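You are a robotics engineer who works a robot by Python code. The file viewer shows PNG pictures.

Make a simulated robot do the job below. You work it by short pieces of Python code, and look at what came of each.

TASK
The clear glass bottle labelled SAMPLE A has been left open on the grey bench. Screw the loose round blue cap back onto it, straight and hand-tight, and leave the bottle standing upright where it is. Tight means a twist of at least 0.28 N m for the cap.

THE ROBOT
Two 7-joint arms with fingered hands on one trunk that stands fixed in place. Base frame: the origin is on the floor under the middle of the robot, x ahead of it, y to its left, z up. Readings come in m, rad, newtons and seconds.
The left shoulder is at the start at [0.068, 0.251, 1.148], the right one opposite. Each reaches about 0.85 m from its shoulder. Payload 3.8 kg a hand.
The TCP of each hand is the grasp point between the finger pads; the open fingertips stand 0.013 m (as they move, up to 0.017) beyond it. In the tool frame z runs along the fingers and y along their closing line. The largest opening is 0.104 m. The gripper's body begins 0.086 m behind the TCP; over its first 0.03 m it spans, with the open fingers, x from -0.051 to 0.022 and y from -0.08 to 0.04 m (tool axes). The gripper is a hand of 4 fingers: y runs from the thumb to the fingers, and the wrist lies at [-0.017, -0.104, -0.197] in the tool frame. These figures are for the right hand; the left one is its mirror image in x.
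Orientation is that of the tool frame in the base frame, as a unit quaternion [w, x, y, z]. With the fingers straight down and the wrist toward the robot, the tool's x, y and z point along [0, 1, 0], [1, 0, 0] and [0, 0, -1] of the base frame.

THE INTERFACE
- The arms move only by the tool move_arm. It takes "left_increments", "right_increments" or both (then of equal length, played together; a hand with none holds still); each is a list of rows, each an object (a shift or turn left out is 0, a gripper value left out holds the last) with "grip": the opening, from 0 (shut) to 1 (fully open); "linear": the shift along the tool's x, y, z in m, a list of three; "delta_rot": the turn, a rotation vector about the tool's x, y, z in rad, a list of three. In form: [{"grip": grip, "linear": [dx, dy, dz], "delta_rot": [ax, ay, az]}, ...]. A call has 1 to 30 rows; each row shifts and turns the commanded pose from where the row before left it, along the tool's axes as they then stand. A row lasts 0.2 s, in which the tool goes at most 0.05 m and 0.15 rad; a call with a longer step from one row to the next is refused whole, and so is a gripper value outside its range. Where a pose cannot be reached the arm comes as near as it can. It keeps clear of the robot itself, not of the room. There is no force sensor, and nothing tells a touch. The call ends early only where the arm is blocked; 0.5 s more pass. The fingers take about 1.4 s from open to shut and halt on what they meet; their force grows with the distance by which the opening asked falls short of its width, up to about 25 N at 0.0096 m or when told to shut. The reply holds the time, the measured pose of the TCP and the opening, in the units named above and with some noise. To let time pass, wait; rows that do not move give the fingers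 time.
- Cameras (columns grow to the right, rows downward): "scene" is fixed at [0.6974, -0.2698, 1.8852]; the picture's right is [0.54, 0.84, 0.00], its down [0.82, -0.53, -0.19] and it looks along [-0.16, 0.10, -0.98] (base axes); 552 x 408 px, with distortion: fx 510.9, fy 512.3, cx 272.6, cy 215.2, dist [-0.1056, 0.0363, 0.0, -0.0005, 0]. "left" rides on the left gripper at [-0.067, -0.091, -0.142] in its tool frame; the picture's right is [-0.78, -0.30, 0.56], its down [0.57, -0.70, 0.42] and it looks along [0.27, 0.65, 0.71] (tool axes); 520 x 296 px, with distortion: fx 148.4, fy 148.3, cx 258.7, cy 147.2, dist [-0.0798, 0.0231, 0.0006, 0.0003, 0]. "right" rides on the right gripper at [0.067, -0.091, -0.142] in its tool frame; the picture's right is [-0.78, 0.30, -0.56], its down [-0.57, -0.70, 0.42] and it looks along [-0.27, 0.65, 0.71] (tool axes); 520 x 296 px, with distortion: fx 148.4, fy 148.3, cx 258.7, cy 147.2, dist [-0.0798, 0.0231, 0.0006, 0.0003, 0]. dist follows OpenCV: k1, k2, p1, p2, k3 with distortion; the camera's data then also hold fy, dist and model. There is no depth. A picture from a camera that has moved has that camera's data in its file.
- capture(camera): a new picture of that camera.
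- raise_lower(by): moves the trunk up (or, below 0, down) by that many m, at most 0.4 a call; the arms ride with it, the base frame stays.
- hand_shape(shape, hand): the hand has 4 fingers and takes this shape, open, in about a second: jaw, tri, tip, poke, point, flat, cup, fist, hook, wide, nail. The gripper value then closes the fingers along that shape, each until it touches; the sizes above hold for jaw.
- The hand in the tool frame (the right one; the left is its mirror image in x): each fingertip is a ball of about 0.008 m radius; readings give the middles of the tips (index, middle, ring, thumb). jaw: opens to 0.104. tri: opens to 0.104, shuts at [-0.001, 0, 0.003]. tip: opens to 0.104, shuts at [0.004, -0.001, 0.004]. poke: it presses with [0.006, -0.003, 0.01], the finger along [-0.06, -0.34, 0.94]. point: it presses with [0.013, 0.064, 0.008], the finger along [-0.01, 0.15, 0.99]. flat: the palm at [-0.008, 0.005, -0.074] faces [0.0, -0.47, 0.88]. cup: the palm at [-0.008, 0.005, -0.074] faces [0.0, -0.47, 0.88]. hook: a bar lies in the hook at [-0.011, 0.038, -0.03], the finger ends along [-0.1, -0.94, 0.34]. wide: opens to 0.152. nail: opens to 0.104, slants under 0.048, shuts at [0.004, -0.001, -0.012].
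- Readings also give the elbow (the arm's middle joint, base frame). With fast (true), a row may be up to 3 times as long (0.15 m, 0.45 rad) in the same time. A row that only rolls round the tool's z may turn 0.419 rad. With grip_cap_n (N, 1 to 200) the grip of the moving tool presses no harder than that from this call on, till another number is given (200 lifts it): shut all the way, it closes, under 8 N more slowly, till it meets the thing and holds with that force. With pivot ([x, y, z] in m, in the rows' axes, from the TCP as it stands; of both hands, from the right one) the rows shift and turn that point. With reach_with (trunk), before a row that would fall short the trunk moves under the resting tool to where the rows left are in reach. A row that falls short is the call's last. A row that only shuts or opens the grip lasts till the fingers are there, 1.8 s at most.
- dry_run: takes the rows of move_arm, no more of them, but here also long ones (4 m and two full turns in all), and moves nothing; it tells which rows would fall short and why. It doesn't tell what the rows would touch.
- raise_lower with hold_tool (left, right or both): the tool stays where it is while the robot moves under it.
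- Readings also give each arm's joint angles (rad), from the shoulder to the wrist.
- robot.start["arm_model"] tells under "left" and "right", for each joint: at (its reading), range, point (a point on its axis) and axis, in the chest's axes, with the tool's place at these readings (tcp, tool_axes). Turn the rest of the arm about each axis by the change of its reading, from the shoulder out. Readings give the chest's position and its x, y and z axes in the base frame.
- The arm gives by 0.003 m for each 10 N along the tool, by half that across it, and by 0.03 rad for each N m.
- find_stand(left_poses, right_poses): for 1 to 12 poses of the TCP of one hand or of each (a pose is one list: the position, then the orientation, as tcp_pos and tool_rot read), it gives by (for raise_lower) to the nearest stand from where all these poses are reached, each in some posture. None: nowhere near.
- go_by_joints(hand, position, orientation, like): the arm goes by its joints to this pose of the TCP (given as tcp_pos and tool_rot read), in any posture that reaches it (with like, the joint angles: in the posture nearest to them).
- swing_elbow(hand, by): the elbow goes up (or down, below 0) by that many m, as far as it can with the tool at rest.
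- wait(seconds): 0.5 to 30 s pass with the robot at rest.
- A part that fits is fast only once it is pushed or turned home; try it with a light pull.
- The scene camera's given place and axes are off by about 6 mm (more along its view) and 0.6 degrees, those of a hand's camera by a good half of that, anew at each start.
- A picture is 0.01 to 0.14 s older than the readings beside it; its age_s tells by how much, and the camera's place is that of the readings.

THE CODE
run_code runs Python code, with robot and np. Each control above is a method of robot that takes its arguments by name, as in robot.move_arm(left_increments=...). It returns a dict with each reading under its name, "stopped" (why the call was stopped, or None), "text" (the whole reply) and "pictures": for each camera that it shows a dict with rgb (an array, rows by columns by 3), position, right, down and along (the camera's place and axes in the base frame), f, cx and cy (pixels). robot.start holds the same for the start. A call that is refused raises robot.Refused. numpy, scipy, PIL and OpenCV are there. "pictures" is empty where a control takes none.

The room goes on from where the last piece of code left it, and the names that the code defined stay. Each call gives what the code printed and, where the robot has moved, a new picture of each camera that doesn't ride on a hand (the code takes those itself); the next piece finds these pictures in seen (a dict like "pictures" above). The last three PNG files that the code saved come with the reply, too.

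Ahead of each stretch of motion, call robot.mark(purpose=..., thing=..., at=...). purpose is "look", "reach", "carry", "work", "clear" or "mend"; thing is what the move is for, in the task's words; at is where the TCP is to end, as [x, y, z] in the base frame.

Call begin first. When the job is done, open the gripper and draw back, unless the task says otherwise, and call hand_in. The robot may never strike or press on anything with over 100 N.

Request:
begin()

```text
The code runs in /workdir/runs/start0.
clock: 0.0
left_tcp_pos: [0.5431, -0.0025, 1.2569]
left_tool_rot: [-0.001, 0.707, 0.707, 0.0]
left_grip_width: 0.1038
left_shape: jaw
left_fingertips: [[-0.0118, 0.0586, 0.003], [0.0107, 0.0603, 0.0043], [0.0347, 0.06, 0.0008], [0.0, -0.0603, 0.0003]]
left_joint angles: [2.016, 0.03, -0.942, 1.279, 1.025, -2.016, 1.016]
left_elbow: [0.3687, 0.2352, 1.2641]
right_tcp_pos: [0.3759, -0.4724, 1.2569]
right_tool_rot: [-0.001, 0.707, 0.707, 0.0]
right_grip_width: 0.1037
right_shape: jaw
right_fingertips: [[0.0123, 0.0583, 0.0036], [-0.011, 0.0605, 0.0037], [-0.0352, 0.059, -0.0001], [-0.0002, -0.0602, 0.0008]]
right_joint angles: [0.634, 2.054, 0.133, 1.777, 2.035, -1.452, 0.244]
right_elbow: [0.0181, -0.5359, 1.2936]
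trunk travel left (down, up): [-0.3, 0.456]
chest position: [0.0529, -0.0022, 1.149]
chest axes: [[0.9913, 0.0002, -0.1319], [0.0, 1.0, 0.0015], [0.1319, -0.0015, 0.9913]]
at 0 s; pictures: scene
```

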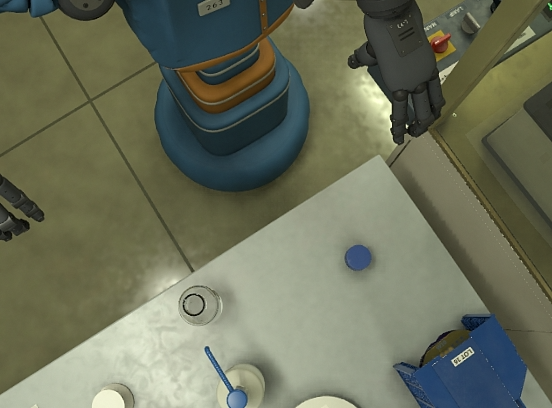

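```python
import cv2, json
from PIL import Image
print(robot.start.keys())
for k,v in robot.start.items():
    if k not in('pictures','text'): print(k, v)
P={}
for c in ['scene','left','right']:
    r=robot.capture(camera=c)
    p=r['pictures'][c]; P[c]=p
    print(c,{k:v for k,v in p.items() if k!='rgb'})
    im=Image.fromarray(p['rgb']); im=im.resize((im.width*3,im.height*3),Image.LANCZOS); im.save(f'{c}0.png')
```

```text
dict_keys(['stopped', 'text', 'clock', 'left_tcp_pos', 'left_tool_rot', 'left_grip_width', 'left_shape', 'left_fingertips', 'left_joint angles', 'left_elbow', 'right_tcp_pos', 'right_tool_rot', 'right_grip_width', 'right_shape', 'right_fingertips', 'right_joint angles', 'right_elbow', 'trunk travel left (down, up)', 'chest position', 'chest axes', 'pictures', 'arm_model'])
stopped None
clock 0.0
left_tcp_pos [0.5431, -0.0025, 1.2569]
left_tool_rot [-0.001, 0.707, 0.707, 0.0]
left_grip_width 0.1038
left_shape jaw
left_fingertips [[-0.0118, 0.0586, 0.003], [0.0107, 0.0603, 0.0043], [0.0347, 0.06, 0.0008], [0.0, -0.0603, 0.0003]]
left_joint angles [2.016, 0.03, -0.942, 1.279, 1.025, -2.016, 1.016]
left_elbow [0.3687, 0.2352, 1.2641]
right_tcp_pos [0.3759, -0.4724, 1.2569]
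right_tool_rot [-0.001, 0.707, 0.707, 0.0]
right_grip_width 0.1037
right_shape jaw
right_fingertips [[0.0123, 0.0583, 0.0036], [-0.011, 0.0605, 0.0037], [-0.0352, 0.059, -0.0001], [-0.0002, -0.0602, 0.0008]]
right_joint angles [0.634, 2.054, 0.133, 1.777, 2.035, -1.452, 0.244]
right_elbow [0.0181, -0.5359, 1.2936]
trunk travel left (down, up) [-0.3, 0.456]
chest position [0.0529, -0.0022, 1.149]
chest axes [[0.9913, 0.0002, -0.1319], [0.0, 1.0, 0.0015], [0.1319, -0.0015, 0.9913]]
arm_model {'left': {'at': [2.01533, 0.02915, -0.94318, 1.2788, 1.02364, -2.0162, 1.01508], 'range': [[-1.15192, 2.96706], [-0.40143, 2.56563], [-2.56563, 2.56563], [0.03491, 2.51327], [-2.86234, 2.86234], [-2.00713, 2.00713], [-3.00197, 3.00197]], 'point': [[0.0164, 0.1834, 0.0003], [0.0164, 0.2524, 0.0002], [0.1036, 0.2553, 0.042], [0.3001, 0.2381, 0.1556], [0.331, 0.1729, 0.2244], [0.3384, 0.018, 0.3545], [0.377, 0.0179, 0.3153]], 'axis': [[-0.0002, -1.0, 0.0015], [-0.4328, 0.0015, 0.9015], [-0.9011, -0.0297, -0.4326], [0.3657, -0.5882, -0.7214], [-0.0362, 0.7655, -0.6425], [-0.604, -0.5289, -0.5961], [-0.7029, 0.001, 0.7113]], 'slides': [False, False, False, False, False, False, False], 'tcp': [0.4681, 0.0009, 0.1736], 'tool_axes': [[-0.0005, 1.0, -0.0019], [0.9911, 0.0007, 0.1333], [0.1333, -0.0018, -0.9911]]}, 'right': {'at': [0.63425, 2.05355, 0.13282, 1.77622, 2.03488, -1.45264, 0.2447], 'range': [[-1.15192, 2.96706], [-0.40143, 2.56563], [-2.56563, 2.56563], [0.03491, 2.51327], [-2.86234, 2.86234], [-2.00713, 2.00713], [-3.00197, 3.00197]], 'point': [[0.0164, -0.1799, 0.0008], [0.0163, -0.2489, 0.0009], [-0.0104, -0.3345, 0.0371], [-0.0513, -0.5324, 0.1419], [0.0182, -0.5346, 0.2133], [0.1736, -0.4857, 0.3334], [0.2123, -0.4858, 0.2943]], 'axis': [[-0.0002, -1.0, 0.0015], [-0.8037, -0.0007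, -0.595], [-0.2764, -0.8851, 0.3744], [-0.6288, 0.4612, 0.6261], [0.7679, 0.2417, 0.5932], [0.1721, -0.9699, 0.1724], [0.7032, -0.0016, -0.711]], 'slides': [False, False, False, False, False, False, False], 'tcp': [0.3034, -0.4693, 0.1525], 'tool_axes': [[0.0002, 1.0, -0.0021], [0.991, 0.0001, 0.1337], [0.1337, -0.0021, -0.991]]}}
scene {'position': array([ 0.6974, -0.2698,  1.8852]), 'right': array([0.5426, 0.84  , 0.    ]), 'down': array([ 0.8243, -0.5325, -0.1922]), 'along': array([-0.1614,  0.1043, -0.9814]), 'f': 510.9, 'cx': 272.6, 'cy': 215.2, 'fy': 512.3, 'dist': array([-0.1056,  0.0363,  0.    , -0.0005,  0.    ]), 'model': 'radial', 'age_s': 0.118}
left {'position': array([ 0.4535, -0.0722,  1.3988]), 'right': array([-0.2955, -0.7761, -0.557 ]), 'down': array([-0.7029,  0.5715, -0.4235]), 'along': array([ 0.6471,  0.2664, -0.7144]), 'f': 148.4, 'cx': 258.7, 'cy': 147.2, 'fy': 148.3, 'dist': array([-0.0798,  0.0231,  0.0006,  0.0003,  0.    ]), 'model': 'radial', 'age_s': 0.122}
right {'position': array([ 0.2861, -0.4074,  1.3974]), 'right': array([ 0.2969, -0.7768,  0.5554]), 'down': array([-0.7022, -0.5717, -0.4243]), 'along': array([ 0.6471, -0.2641, -0.7152]), 'f': 148.4, 'cx': 258.7, 'cy': 147.2, 'fy': 148.3, 'dist': array([-0.0798,  0.0231,  0.0006,  0.0003,  0.    ]), 'model': 'radial', 'age_s': 0.103}
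at 0 s; pictures: scene0.png, left0.png, right0.png
```

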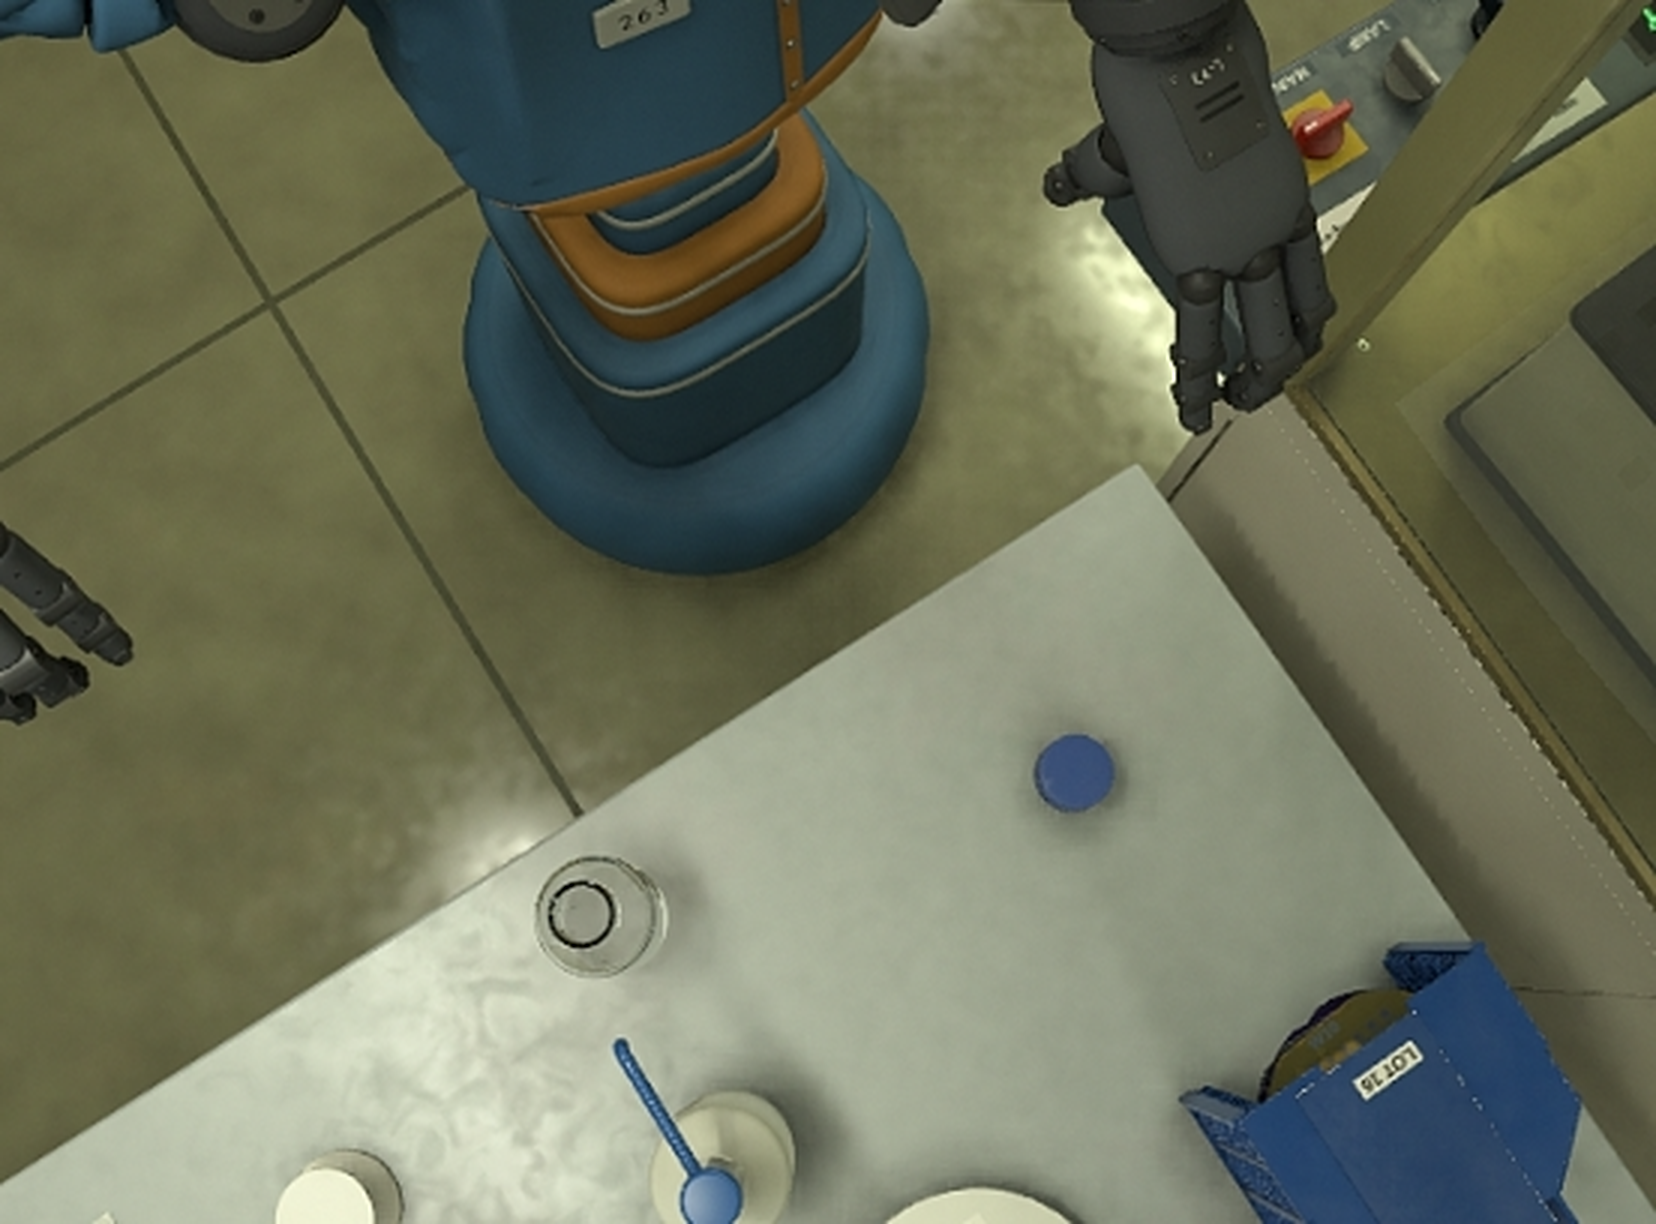

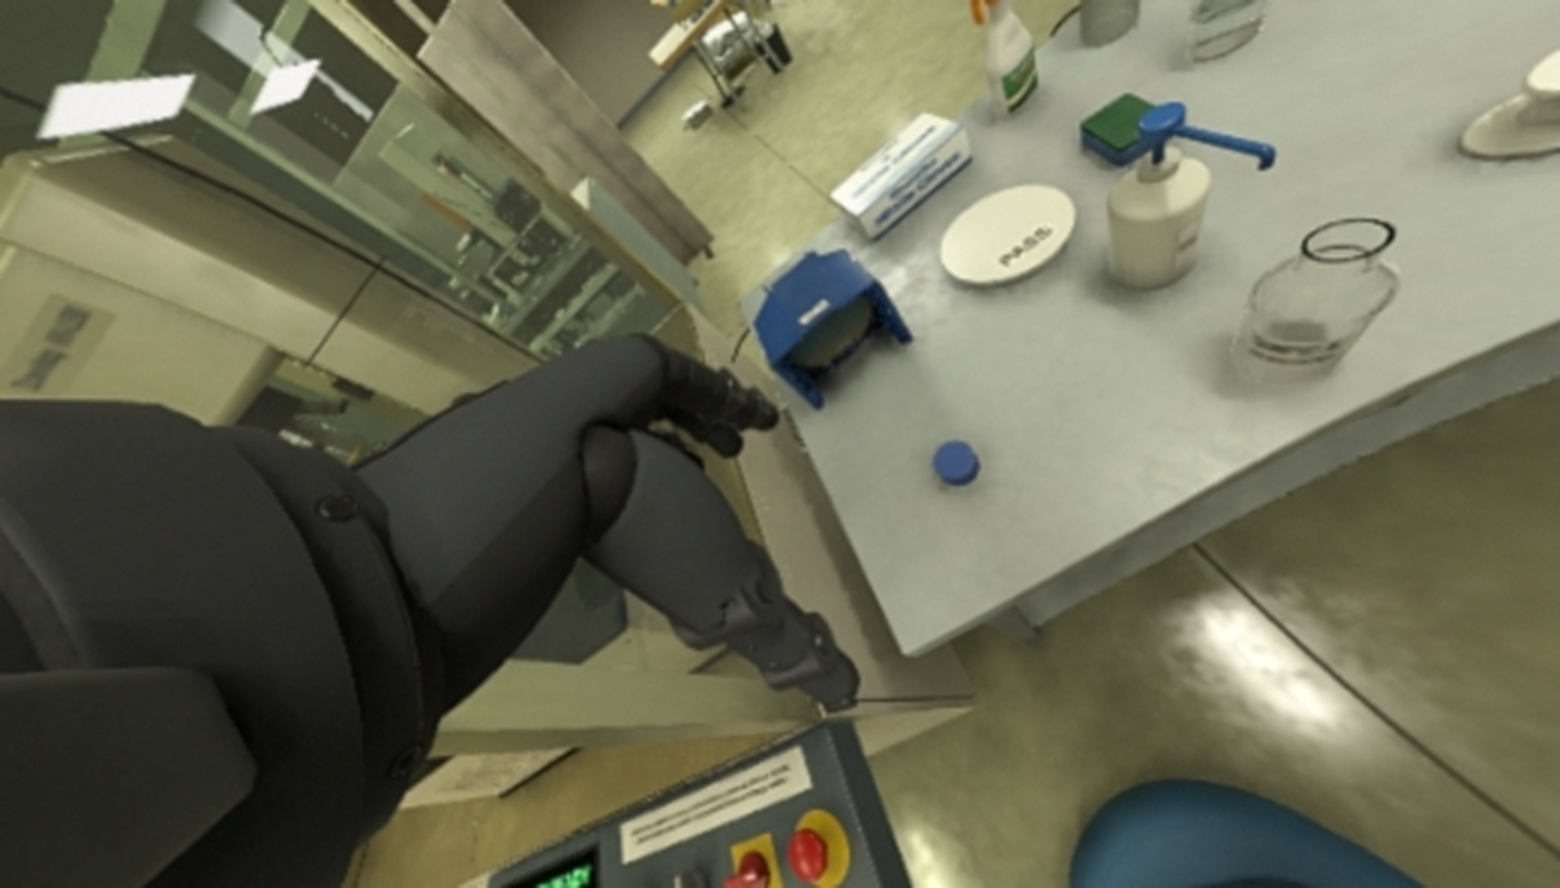

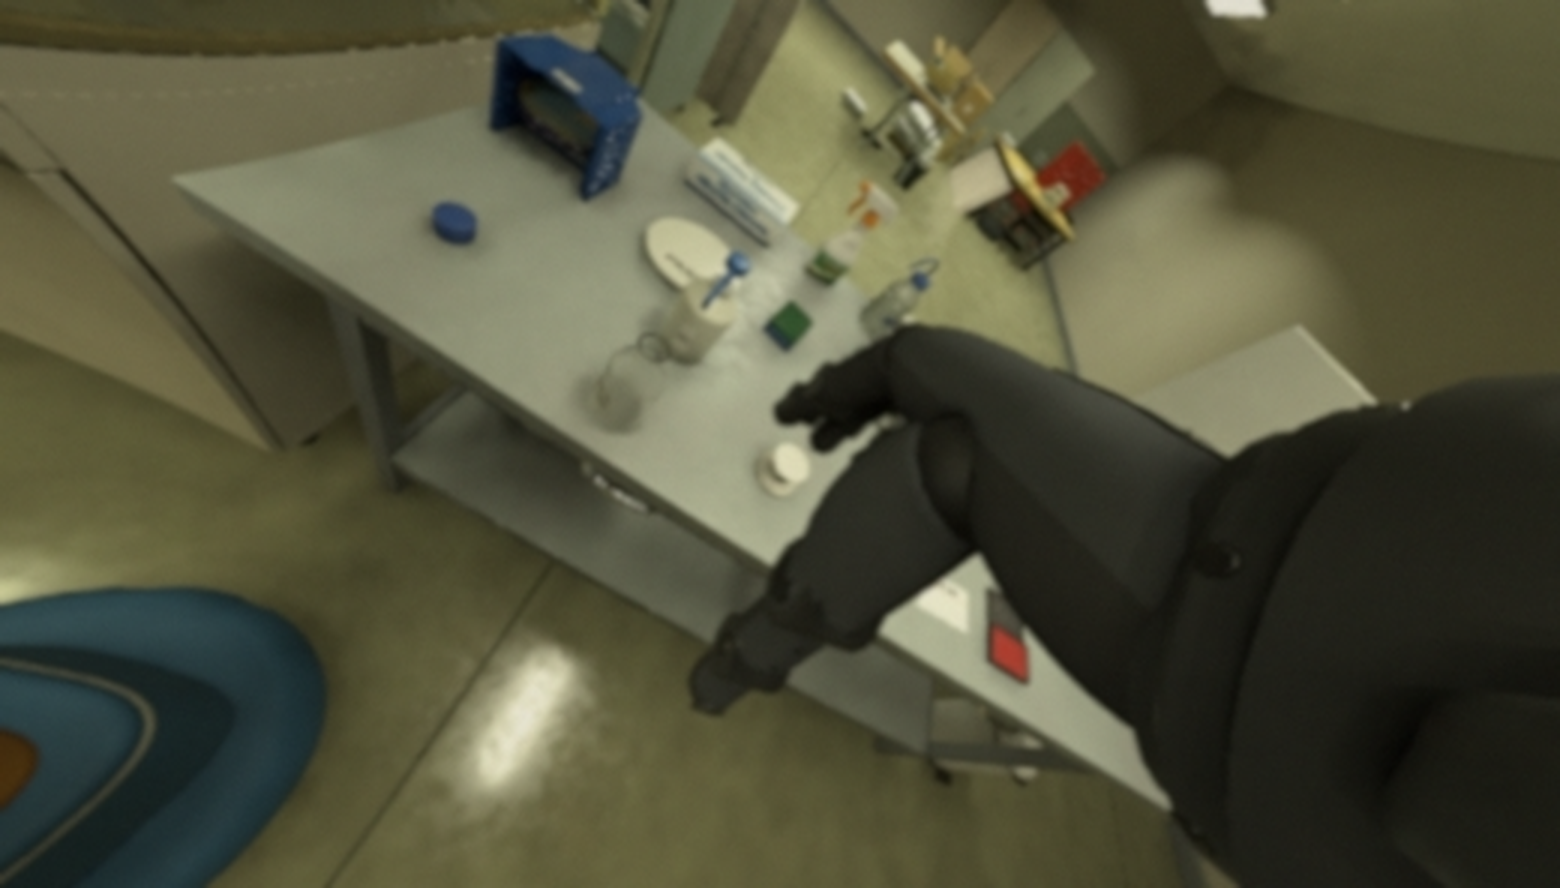

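```python
from scipy.spatial.transform import Rotation as Rot
from scipy.optimize import least_squares
def Kof(p): return np.array([[p['f'],0,p['cx']],[0,p['fy'],p['cy']],[0,0,1.]])
def Rc(p):
    M=np.array([p['right'],p['down'],p['along']]); U,_,Vt=np.linalg.svd(M); return U@Vt
def ray(p,uv):
    n=cv2.undistortPointsIter(np.array(uv,float).reshape(-1,1,2),Kof(p),np.array(p['dist'],float),None,None,(3,100,1e-10)).reshape(-1,2)
    d=np.c_[n,np.ones(len(n))]@Rc(p); d/=np.linalg.norm(d,axis=1)[:,None]
    return d if np.ndim(uv)>1 else d[0]
def proj(p,X):
    X=np.array(X,float); c=(X.reshape(-1,3)-p['position'])@Rc(p).T
    uv=cv2.projectPoints(c,np.zeros(3),np.zeros(3),Kof(p),np.array(p['dist'],float))[0].reshape(-1,2)
    return uv if X.ndim>1 else uv[0]
def onz(p,uv,z):
    d=ray(p,uv); t=(z-p['position'][2])/d[...,2]; return p['position']+d*np.asarray(t)[...,None]
def tri(obs):
    A=np.zeros((3,3));b=np.zeros(3)
    for p,uv in obs:
        d=ray(p,uv);M=np.eye(3)-np.outer(d,d);A+=M;b+=M@p['position']
    X=np.linalg.solve(A,b)
    return X.round(4),[ (proj(p,X)-uv).round(1) for p,uv in obs]
def avg(c,n=6):
    ps=[robot.capture(camera=c)['pictures'][c] for _ in range(n)]
    p=dict(ps[0]); p['rgb']=np.mean([q['rgb'].astype(float) for q in ps],0).round().astype(np.uint8)
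    for k in['position','right','down','along']: p[k]=np.mean([q[k] for q in ps],0)
    return p
def crop(p,x0,y0,x1,y1,s=10,name=None,pts=None,grid=10):
    im=cv2.resize(p['rgb'][y0:y1,x0:x1],None,fx=s,fy=s,interpolation=cv2.INTER_CUBIC).copy()
    f=lambda u,v:(int(round((u-x0+.5)*s-.5)),int(round((v-y0+.5)*s-.5)))
    if grid:
        for u in range(-(-x0//grid)*grid,x1,grid):
            a=f(u,y0)[0]; cv2.line(im,(a,0),(a,8),(255,255,0),1); cv2.putText(im,str(u),(a-12,20),0,.4,(255,255,0),1)
        for v in range(-(-y0//grid)*grid,y1,grid):
            a=f(x0,v)[1]; cv2.line(im,(0,a),(8,a),(255,255,0),1); cv2.putText(im,str(v),(10,a+4),0,.4,(255,255,0),1)
    if pts is not None:
        for u,v in pts: cv2.circle(im,f(u,v),1,(255,0,0),-1)
    if name: Image.fromarray(im).save(name)
    return im
P={c:avg(c) for c in['scene','left','right']}
S,L,Rr=P['scene'],P['left'],P['right']
k=lambda u,v:np.array([(u+.5)/3-.5,(v+.5)/3-.5])
print('corner',tri([(S,k(1136,464)),(L,k(906,655)),(Rr,k(172,181))]))
print('cap',tri([(S,k(1076,772)),(L,k(956,459)),(Rr,k(455,219))]))
print('mouth',tri([(S,k(581,913)),(L,k(1348,240)),(Rr,k(653,347))]))
print('pump',tri([(S,k(712,1197)),(L,k(1163,117)),(Rr,k(738,262))]))
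print('spout',tri([(S,k(621,1046)),(L,k(1266,152)),(Rr,k(706,303))]))
a=crop(S,165,270,235,340,10);b=crop(S,325,225,395,295,10);Image.fromarray(np.hstack([a,b])).save('a.png')
a=crop(L,395,60,480,140,10);b=crop(L,295,115,345,195,10);Image.fromarray(np.hstack([a,b])).save('b.png')
a=crop(Rr,180,80,260,160,10);b=crop(Rr,125,40,180,120,10);Image.fromarray(np.hstack([a,b])).save('c.png')
```

```text
corner (array([0.5491, 0.0764, 0.9016]), [array([-1.6,  2.5]), array([-0.6,  1.7]), array([-0.1, -0.9])])
cap (array([ 0.6953, -0.0816,  0.9307]), [array([-2.2,  1.7]), array([-0.6,  1.4]), array([ 0.3, -0.9])])
mouth (array([ 0.6135, -0.3705,  1.0443]), [array([-0.6,  1. ]), array([0.8, 1.3]), array([ 0.1, -0.8])])
pump (array([ 0.7732, -0.3848,  1.0845]), [array([-1.2,  0.7]), array([-0.1,  1.3]), array([ 0.2, -0.7])])
spout (array([ 0.6864, -0.3852,  1.0755]), [array([-0.5,  1.5]), array([1.3, 1.8]), array([ 0.2, -1.2])])
at 0 s; pictures: a.png, b.png, c.png
```

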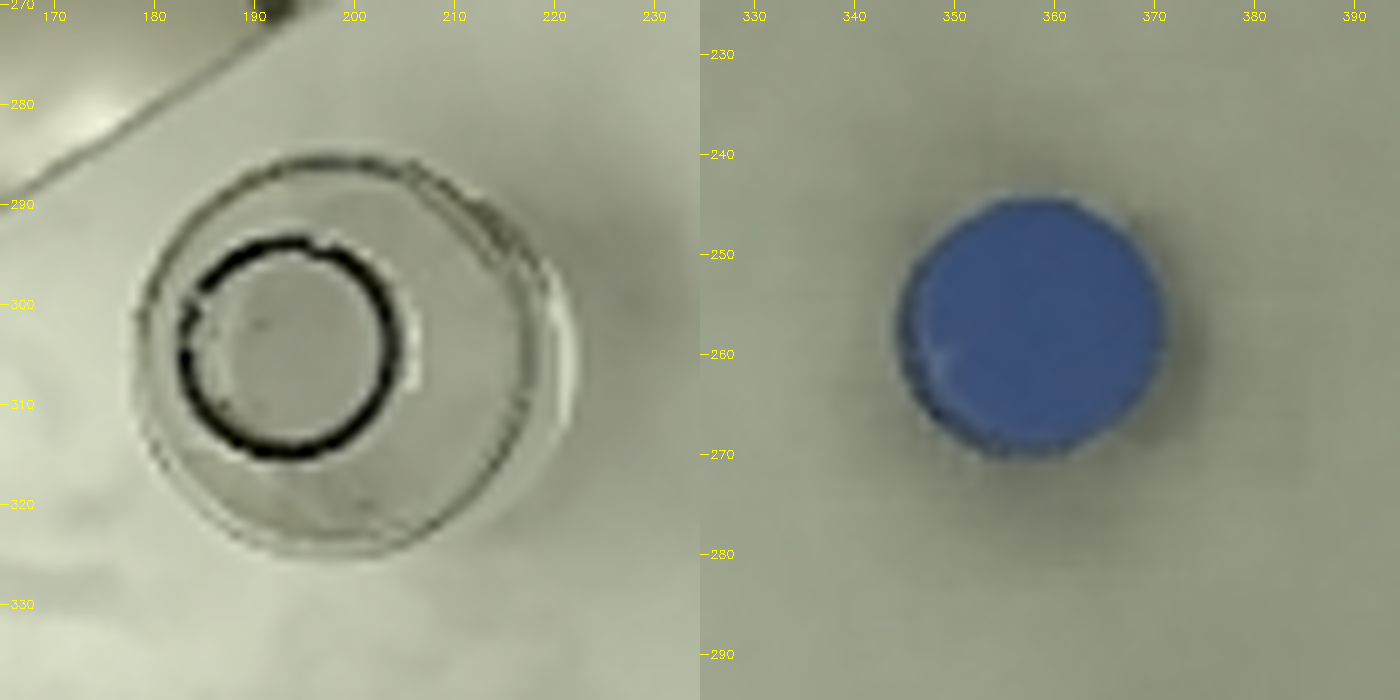

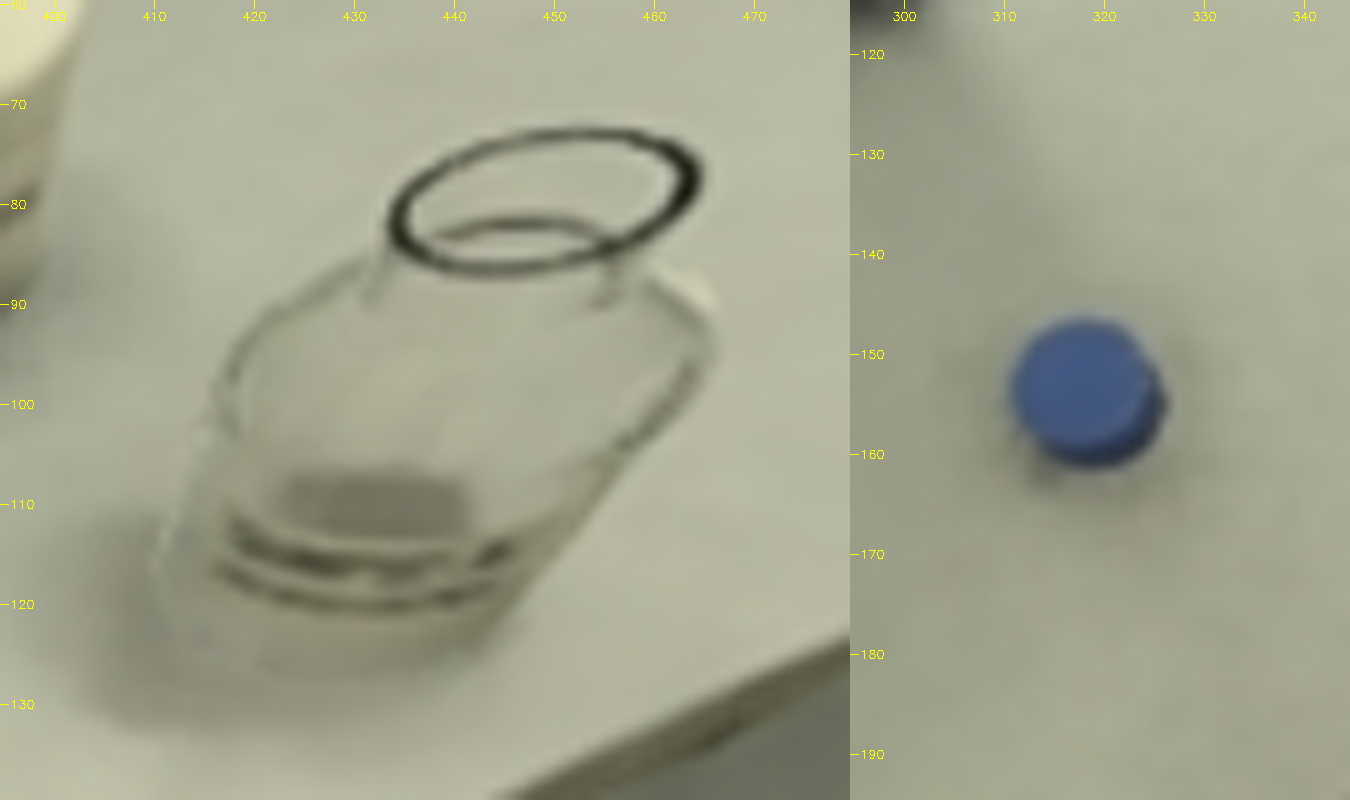

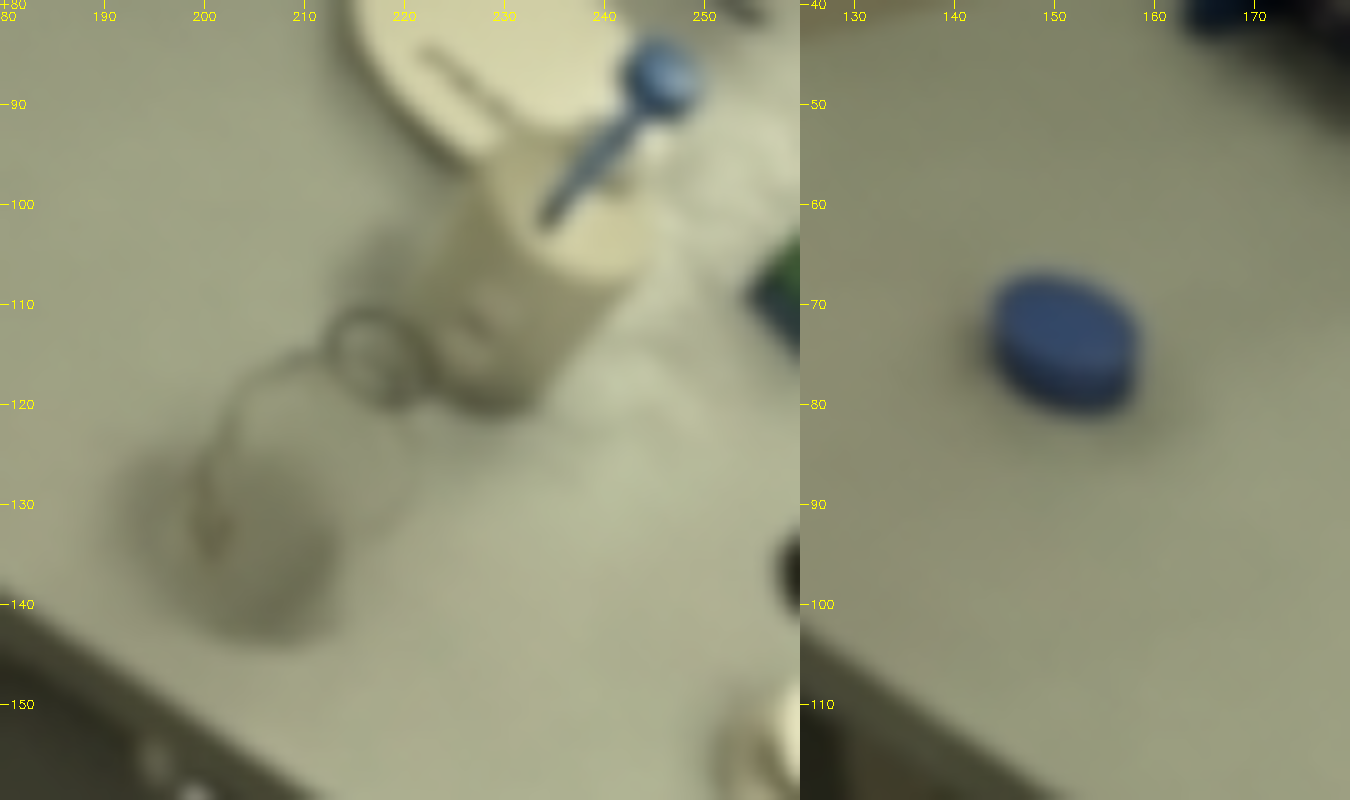

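```python
def q2R(q): return Rot.from_quat([q[1],q[2],q[3],q[0]]).as_matrix()
def R2q(M):
    q=Rot.from_matrix(M).as_quat(); return [float(q[3]),float(q[0]),float(q[1]),float(q[2])]
def Rdown(phi):
    a=np.radians(phi); y=np.array([np.cos(a),np.sin(a),0]); z=np.array([0,0,-1.]); return np.c_[np.cross(y,z),y,z]
def Rside(az,pitch=0,roll=0):
    a=np.radians(az); z=np.array([np.cos(a),np.sin(a),0]); x=np.array([0,0,-1.]); M=np.c_[x,np.cross(z,x),z]
    return M@Rot.from_euler('y',pitch,degrees=True).as_matrix()@Rot.from_euler('z',roll,degrees=True).as_matrix()
def pose(p,M): return [float(v) for v in p]+R2q(M)
B=np.array([0.6135,-0.3705,1.044]); C=np.array([0.695,-0.082,0.92])
for az in[-50,-60,-70,-77,-85,-95]:
  for z in [0.97]:
    for pit in [0,15]:
        r=robot.find_stand(left_poses=[pose([B[0],B[1],z],Rside(az,pit))])
        print(az,z,pit,r['text'][:200].replace('\n',' | '))
for phi in range(-180,180,30):
    r=robot.find_stand(right_poses=[pose(B,Rdown(phi))]); r2=robot.find_stand(right_poses=[pose(C,Rdown(phi))])
    print(phi,r['text'][:200].replace('\n',' | '),' cap:',r2['text'][:200].replace('\n',' | '))
crop(L,340,0,520,60,8,'a.png')
```

```text
-50 0.97 0 by: None
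-50 0.97 15 by: None
-60 0.97 0 by: None
-60 0.97 15 by: None
-70 0.97 0 by: None
-70 0.97 15 by: None
-77 0.97 0 by: -0.3
-77 0.97 15 by: None
-85 0.97 0 by: -0.3
-85 0.97 15 by: -0.3
-95 0.97 0 by: -0.3
-95 0.97 15 by: -0.3
-180 by: None  cap: by: None
-150 by: None  cap: by: None
-120 by: -0.1  cap: by: None
-90 by: -0.1  cap: by: None
-60 by: 0.0  cap: by: -0.3
-30 by: 0.0  cap: by: -0.3
0 by: 0.0  cap: by: -0.1
30 by: 0.0  cap: by: -0.2
60 by: 0.0  cap: by: -0.2
90 by: None  cap: by: -0.3
120 by: None  cap: by: None
150 by: None  cap: by: None
at 0 s; pictures: scene, a.png
```

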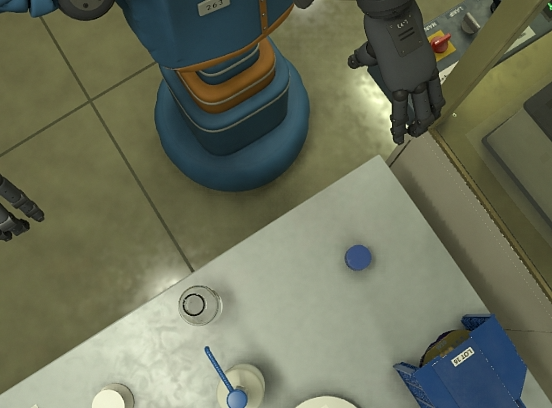

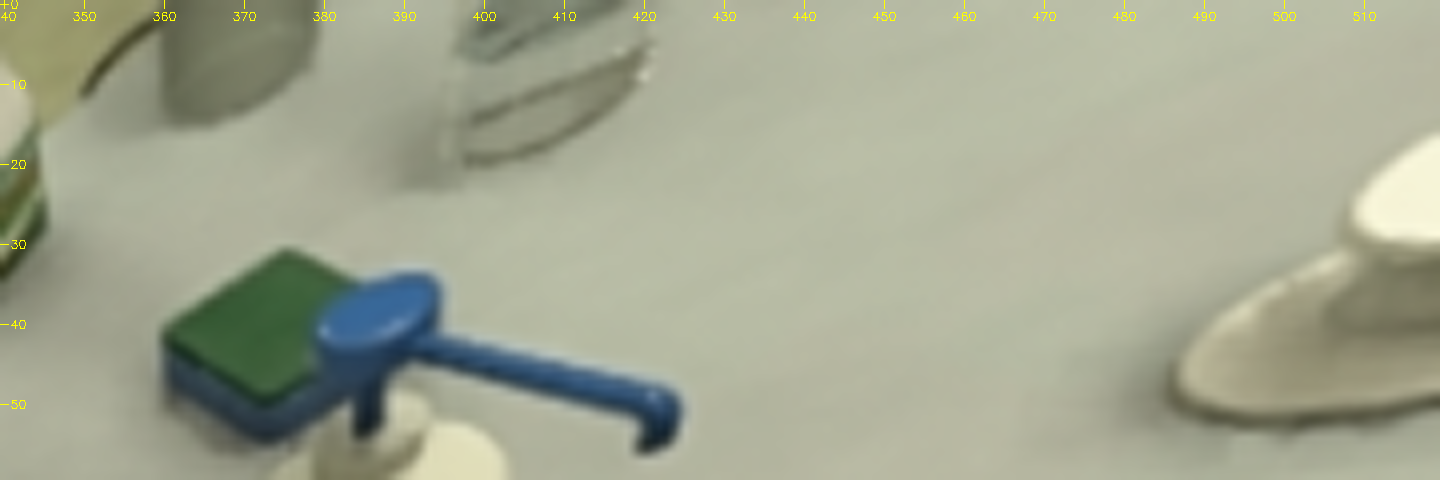

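```python
import time
def fs(**k):
    r=robot.find_stand(**k); return r.get('by')
t=time.time()
print('left cap-turning at bottle:',[(phi,fs(left_poses=[pose(B,Rdown(phi))])) for phi in range(-120,30,20)])
print('left at cap:',[(phi,fs(left_poses=[pose(C,Rdown(phi))])) for phi in range(-120,90,30)])
lp=pose([B[0],B[1],0.97],Rside(-82))
print('both:',[(phi,fs(left_poses=[lp],right_poses=[pose(B,Rdown(phi))])) for phi in range(-150,120,15)])
print(time.time()-t)
sh=np.array([0.068,0.251,1.148]); wl=np.array([0.017,-0.104,-0.197])
def straight(d):
    # tool frame with wrist->tcp along d
    M=Rside(np.degrees(np.arctan2(d[1],d[0]))-28); v=M@(-wl); v/=np.linalg.norm(v)
    ax=np.cross(v,d); s=np.linalg.norm(ax)
    return Rot.from_rotvec(ax/s*np.arctan2(s,v@d)).as_matrix()@M
res={}
for el in[-10,-30,-50,-70]:
    for az in [0]:
        d=np.array([np.cos(np.radians(el))*np.cos(np.radians(az)),np.cos(np.radians(el))*np.sin(np.radians(az)),np.sin(np.radians(el))]); M=straight(d)
        out=[]
        for rr in np.arange(0.80,1.2,0.02): out.append((round(rr,2),fs(left_poses=[pose(sh+d*rr,M)])))
        print(el,az,out)
print(time.time()-t)
```

```text
left cap-turning at bottle: [(-120, None), (-100, None), (-80, None), (-60, None), (-40, None), (-20, None), (0, None), (20, None)]
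left at cap: [(-120, None), (-90, None), (-60, -0.2), (-30, -0.2), (0, -0.2), (30, None), (60, None)]
both: [(-150, None), (-135, None), (-120, -0.2), (-105, -0.2), (-90, -0.2), (-75, -0.2), (-60, -0.2), (-45, -0.2), (-30, -0.2), (-15, -0.2), (0, -0.2), (15, -0.2), (30, -0.2), (45, -0.2), (60, -0.2), (75, -0.2), (90, None), (105, None)]
4.077009916305542
-10 0 [(np.float64(0.8), -0.2), (np.float64(0.82), -0.3), (np.float64(0.84), -0.3), (np.float64(0.86), -0.3), (np.float64(0.88), -0.3), (np.float64(0.9), -0.3), (np.float64(0.92), -0.3), (np.float64(0.94), None), (np.float64(0.96), None), (np.float64(0.98), None), (np.float64(1.0), None), (np.float64(1.02), None), (np.float64(1.04), None), (np.float64(1.06), None), (np.float64(1.08), None), (np.float64(1.1), None), (np.float64(1.12), None), (np.float64(1.14), None), (np.float64(1.16), None), (np.float64(1.18), None)]
-30 0 [(np.float64(0.8), -0.1), (np.float64(0.82), -0.2), (np.float64(0.84), -0.2), (np.float64(0.86), -0.2), (np.float64(0.88), -0.3), (np.float64(0.9), -0.3), (np.float64(0.92), -0.3), (np.float64(0.94), -0.3), (np.float64(0.96), -0.3), (np.float64(0.98), -0.3), (np.float64(1.0), -0.3), (np.float64(1.02), -0.3), (np.float64(1.04), -0.3), (np.float64(1.06), None), (np.float64(1.08), None), (np.float64(1.1), None), (np.float64(1.12), None), (np.float64(1.14), None), (np.float64(1.16), None), (np.float64(1.18), None)]
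-50 0 [(np.float64(0.8), -0.1), (np.float64(0.82), -0.1), (np.float64(0.84), -0.2), (np.float64(0.86), -0.2), (np.float64(0.88), -0.2), (np.float64(0.9), -0.2), (np.float64(0.92), -0.2), (np.float64(0.94), -0.3), (np.float64(0.96), -0.3), (np.float64(0.98), -0.3), (np.float64(1.0), -0.3), (np.float64(1.02), -0.3), (np.float64(1.04), -0.3), (np.float64(1.06), -0.3), (np.float64(1.08), -0.3), (np.float64(1.1), -0.3), (np.float64(1.12), -0.3), (np.float64(1.14), None), (np.float64(1.16), None), (np.float64(1.18), None)]
-70 0 [(np.float64(0.8), -0.1), (np.float64(0.82), -0.1), (np.float64(0.84), -0.2), (np.float64(0.86), -0.2), (np.float64(0.88), -0.2), (np.float64(0.9), -0.2), (np.float64(0.92), -0.2), (np.float64(0.94), -0.2), (np.float64(0.96), -0.3), (np.float64(0.98), -0.3), (np.float64(1.0), -0.3), (np.float64(1.02), -0.3), (np.float64(1.04), -0.3), (np.float64(1.06), -0.3), (np.float64(1.08), -0.3), (np.float64(1.1), -0.3), (np.float64(1.12), -0.3), (np.float64(1.14), -0.3), (np.float64(1.16), None), (np.float64(1.18), None)]
13.903584003448486
at 0 s; pictures: scene
```

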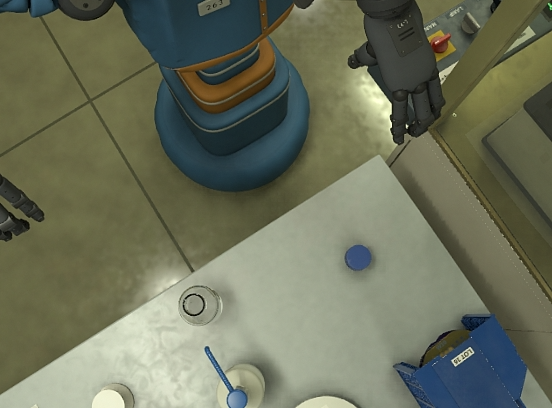

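```python
print('main switch',tri([(S,k(1316,135)),(L,k(752,866))]))
print('lamp',tri([(S,k(1412,68)),(L,k(688,884))]))
print('panel corner',tri([(S,k(1103,207)),(L,k(840,715))]))
print('machine corner',tri([(S,k(1290,385)),(L,k(822,708)),]), tri([(S,k(1172,497)),(L,k(972,703)),(Rr,k(283,447))]))
print('edge',onz(S,np.array([k(1136,464),k(583,814),k(0,1183),k(1455,915)]),0.905).round(3))
print('knob',tri([(S,k(326,1212)),(Rr,k(790,462))]))
print('bin',tri([(S,k(1183,1099)),(L,k(908,340)),(Rr,k(587,196))]))
r=robot.dry_run(right_increments=[{'linear':[0.05,0.05,0.05]}]); print(r['text']); print(r.keys())
def circ(c,r,n=60):
    a=np.linspace(0,2*np.pi,n,endpoint=False); return np.c_[c[0]+r*np.cos(a),c[1]+r*np.sin(a),np.full(n,c[2])]
def dark_ring(p,c0,r0,w=3.0,n=48):
    # darkest point across a projected ring
    g=p['rgb'].astype(np.float32).mean(2); uv=proj(p,circ(c0,r0,n)); t=np.roll(uv,-1,0)-np.roll(uv,1,0); t/=np.linalg.norm(t,axis=1)[:,None]; nn=np.c_[t[:,1],-t[:,0]]
    s=np.arange(-w,w+.01,.1); out=[]
    for a,b in zip(uv,nn):
        q=(a+s[:,None]*b).astype(np.float32); v=cv2.remap(g,q[:,0][None],q[:,1][None],cv2.INTER_CUBIC)[0]
        v=cv2.GaussianBlur(v[None],(0,0),4)[0]; out.append(q[np.argmin(v)])
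    return np.array(out,float)
def ringres(p,uv,c,r,n=360):
    m=proj(p,circ(c,r,n)); t=np.roll(m,-1,0)-np.roll(m,1,0); t/=np.linalg.norm(t,axis=1)[:,None]
    i=np.argmin(((uv[:,None]-m[None])**2).sum(2),1); d=uv-m[i]; return d[:,0]*t[i,1]-d[:,1]*t[i,0]
ringS=dark_ring(S,onz(S,[193.6,304.4],1.044),0.0172); ringL=dark_ring(L,onz(L,[449,79.7],1.044),0.0172)
for p,uv,c0 in[(S,ringS,onz(S,[193.6,304.4],1.044)),(L,ringL,onz(L,[449,79.7],1.044))]:
    f=least_squares(lambda x:ringres(p,uv,[x[0],x[1],1.044],x[2]),[c0[0],c0[1],.017],loss='soft_l1',f_scale=.3); print(f.x.round(4),np.std(f.fun))
cS=onz(S,[193.6,304.4],1.044); cL=onz(L,[449,79.7],1.044)
mk=lambda c:np.vstack([circ([c[0],c[1],1.044],.0175),circ([c[0],c[1],1.0],.035),circ([c[0],c[1],.905],.035)])
a=crop(S,165,265,235,345,10,pts=proj(S,mk(cS)));b=crop(L,395,60,480,140,10,pts=proj(L,mk(cL)));Image.fromarray(np.hstack([a,b])).save('a.png')
```

```text
main switch (array([0.4314, 0.3065, 0.9375]), [array([-1.4,  3.6]), array([-1.8,  2.5])])
lamp (array([0.4331, 0.3852, 0.9508]), [array([-1.4,  5.5]), array([-2.5,  4. ])])
panel corner (array([0.4819, 0.0256, 1.212 ]), [array([-3.6,  3.2]), array([-4.9,  2.4])])
machine corner (array([0.552 , 0.2209, 0.8514]), [array([-2.7,  2.4]), array([-1.9,  1. ])]) (array([0.5209, 0.1974, 0.2946]), [array([-25.6,  22.3]), array([-4. ,  3.9]), array([-14.2,  -8.9])])
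edge [[ 0.547  0.081  0.905]
 [ 0.546 -0.352  0.905]
 [ 0.545 -0.788  0.905]
 [ 0.906  0.083  0.905]]
knob (array([ 0.6714, -0.5992,  0.955 ]), [array([-0.1,  0.1]), array([-0., -0.])])
bin (array([ 0.8989, -0.1329,  0.9185]), [array([-0.1,  0.5]), array([ 0. , -0.2]), array([-0.4, -0.1])])
every row is in reach
right fingertips at the last pose, as now bent (base frame): [[0.484, -0.41, 1.206], [0.485, -0.433, 1.205], [0.484, -0.457, 1.209], [0.365, -0.422, 1.208]]
dict_keys(['stopped', 'text', 'every row is in reach', 'right fingertips at the last pose, as now bent (base frame)', 'pictures'])
[ 0.613  -0.3692  0.0169] 0.12972109118998937
[ 0.618  -0.3719  0.0167] 0.06483451912376688
at 0 s; pictures: scene, a.png
```

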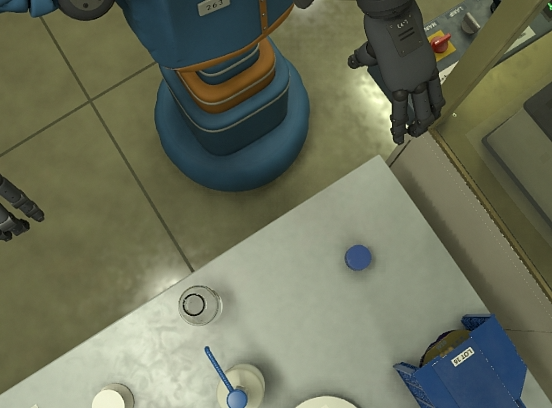

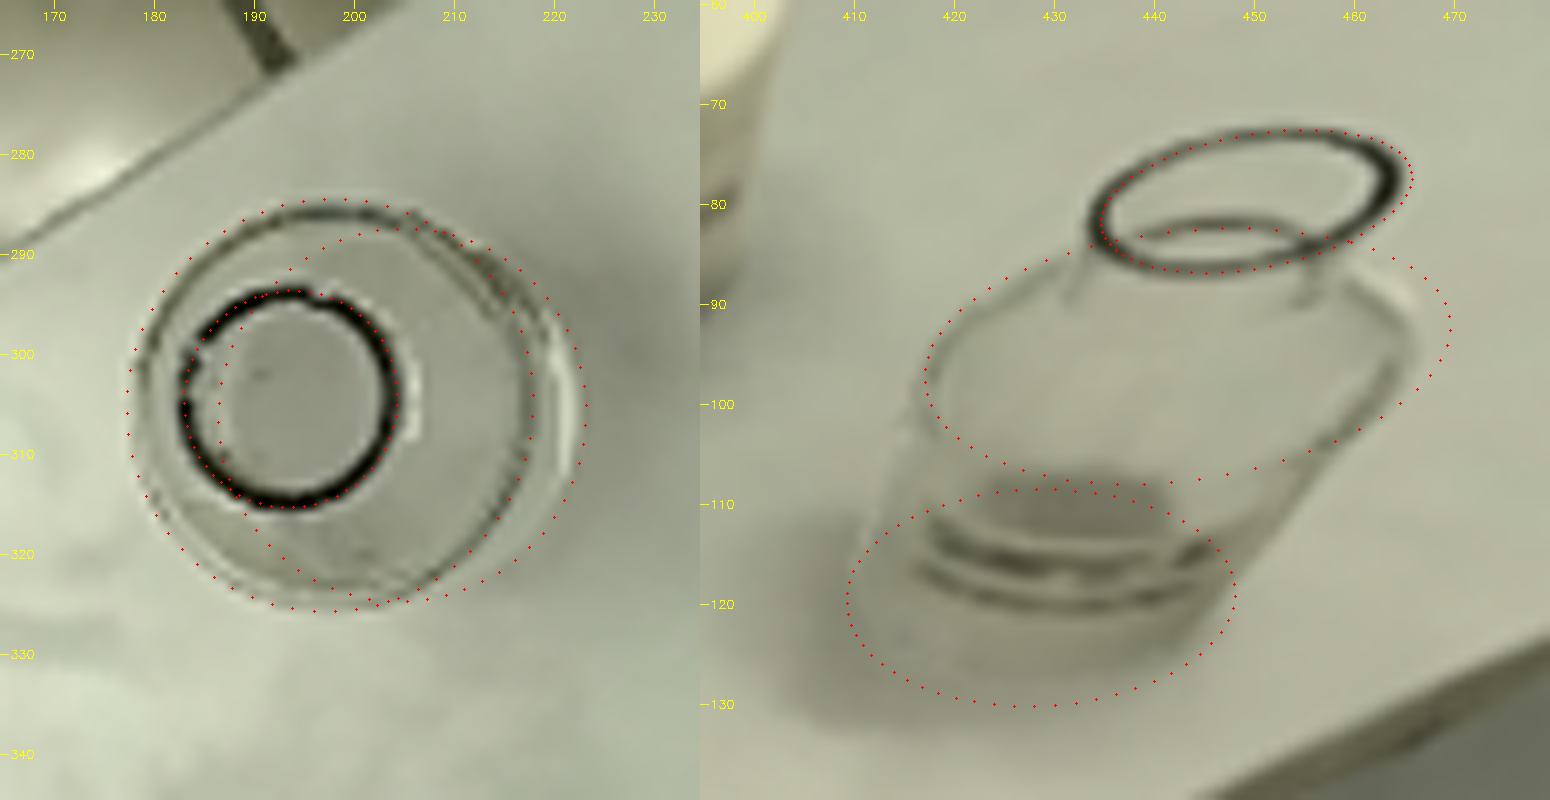

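```python
def hline(p,uv):
    d=ray(p,uv); return p['position'][:2],d[:2]/np.linalg.norm(d[:2])
def isect(a,b):
    t=np.linalg.solve(np.c_[a[1],-b[1]],b[0]-a[0]); return (a[0]+t[0]*a[1]).round(3)
for n,s,l in[('post far edge',k(1500,150),k(600,675)),('post near edge',k(1450,100),k(600,738))]:
    print(n,isect(hline(S,s),hline(L,l)))
for z in[0.8,0.85,0.9,0.95]:
    print(z,'S',onz(S,k(1103,207),z).round(3),onz(S,k(1180,315),z).round(3),'L',onz(L,k(845,715),z).round(3),onz(L,k(903,885),z).round(3),onz(L,k(505,885),z).round(3))
crop(S,340,0,552,190,5,'a.png',grid=20)
AM=robot.start['arm_model']
def fk(side,q,cp,cA):
    m=AM[side]; Rm=np.eye(3); t=np.zeros(3); pts=[];axs=[]
    for i in range(7):
        p=np.array(m['point'][i]);a=np.array(m['axis'][i]);a=a/np.linalg.norm(a)
        pts.append(Rm@p+t); axs.append(Rm@a)
        Ri=Rot.from_rotvec(a*(q[i]-m['at'][i])).as_matrix(); t=Rm@(p-Ri@p)+t; Rm=Rm@Ri
    tcp=Rm@np.array(m['tcp'])+t; T=np.array(m['tool_axes']).T; U,_,Vt=np.linalg.svd(T); T=Rm@U@Vt
    return cp+cA@tcp, cA@T, np.array([cp+cA@p for p in pts])
def chest(by):
    pit=0.1323+0.74*(-by); return np.array([0.4*np.sin(pit),-0.0022,1.149+by]),Rot.from_euler('y',pit).as_matrix()
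cp,cA=chest(0)
for s in['left','right']:
    a=fk(s,robot.start[s+'_joint angles'],cp,cA); print(a[0].round(3),a[2].round(3))
```

```text
post far edge [0.568 0.191]
post near edge [0.531 0.198]
0.8 S [0.348 0.218 0.8  ] [0.453 0.216 0.8  ] L [0.542 0.211 0.8  ] [0.37  0.215 0.8  ] [0.522 0.964 0.8  ]
0.85 S [0.364 0.196 0.85 ] [0.464 0.194 0.85 ] L [0.535 0.187 0.85 ] [0.377 0.191 0.85 ] [0.517 0.877 0.85 ]
0.9 S [0.38  0.173 0.9  ] [0.475 0.171 0.9  ] L [0.527 0.163 0.9  ] [0.384 0.167 0.9  ] [0.511 0.791 0.9  ]
0.95 S [0.396 0.151 0.95 ] [0.486 0.149 0.95 ] L [0.52 0.14 0.95] [0.391 0.143 0.95 ] [0.505 0.704 0.95 ]
[ 5.39e-01 -1.00e-03  1.26e+00] [[0.069 0.181 1.147]
 [0.069 0.25  1.147]
 [0.161 0.253 1.177]
 [0.371 0.236 1.264]
 [0.41  0.171 1.328]
 [0.435 0.016 1.456]
 [0.468 0.016 1.412]]
[ 0.374 -0.471  1.26 ] [[ 0.069 -0.182  1.148]
 [ 0.069 -0.251  1.148]
 [ 0.047 -0.337  1.187]
 [ 0.021 -0.535  1.297]
 [ 0.099 -0.537  1.358]
 [ 0.269 -0.488  1.457]
 [ 0.302 -0.488  1.413]]
at 0 s; pictures: a.png
```

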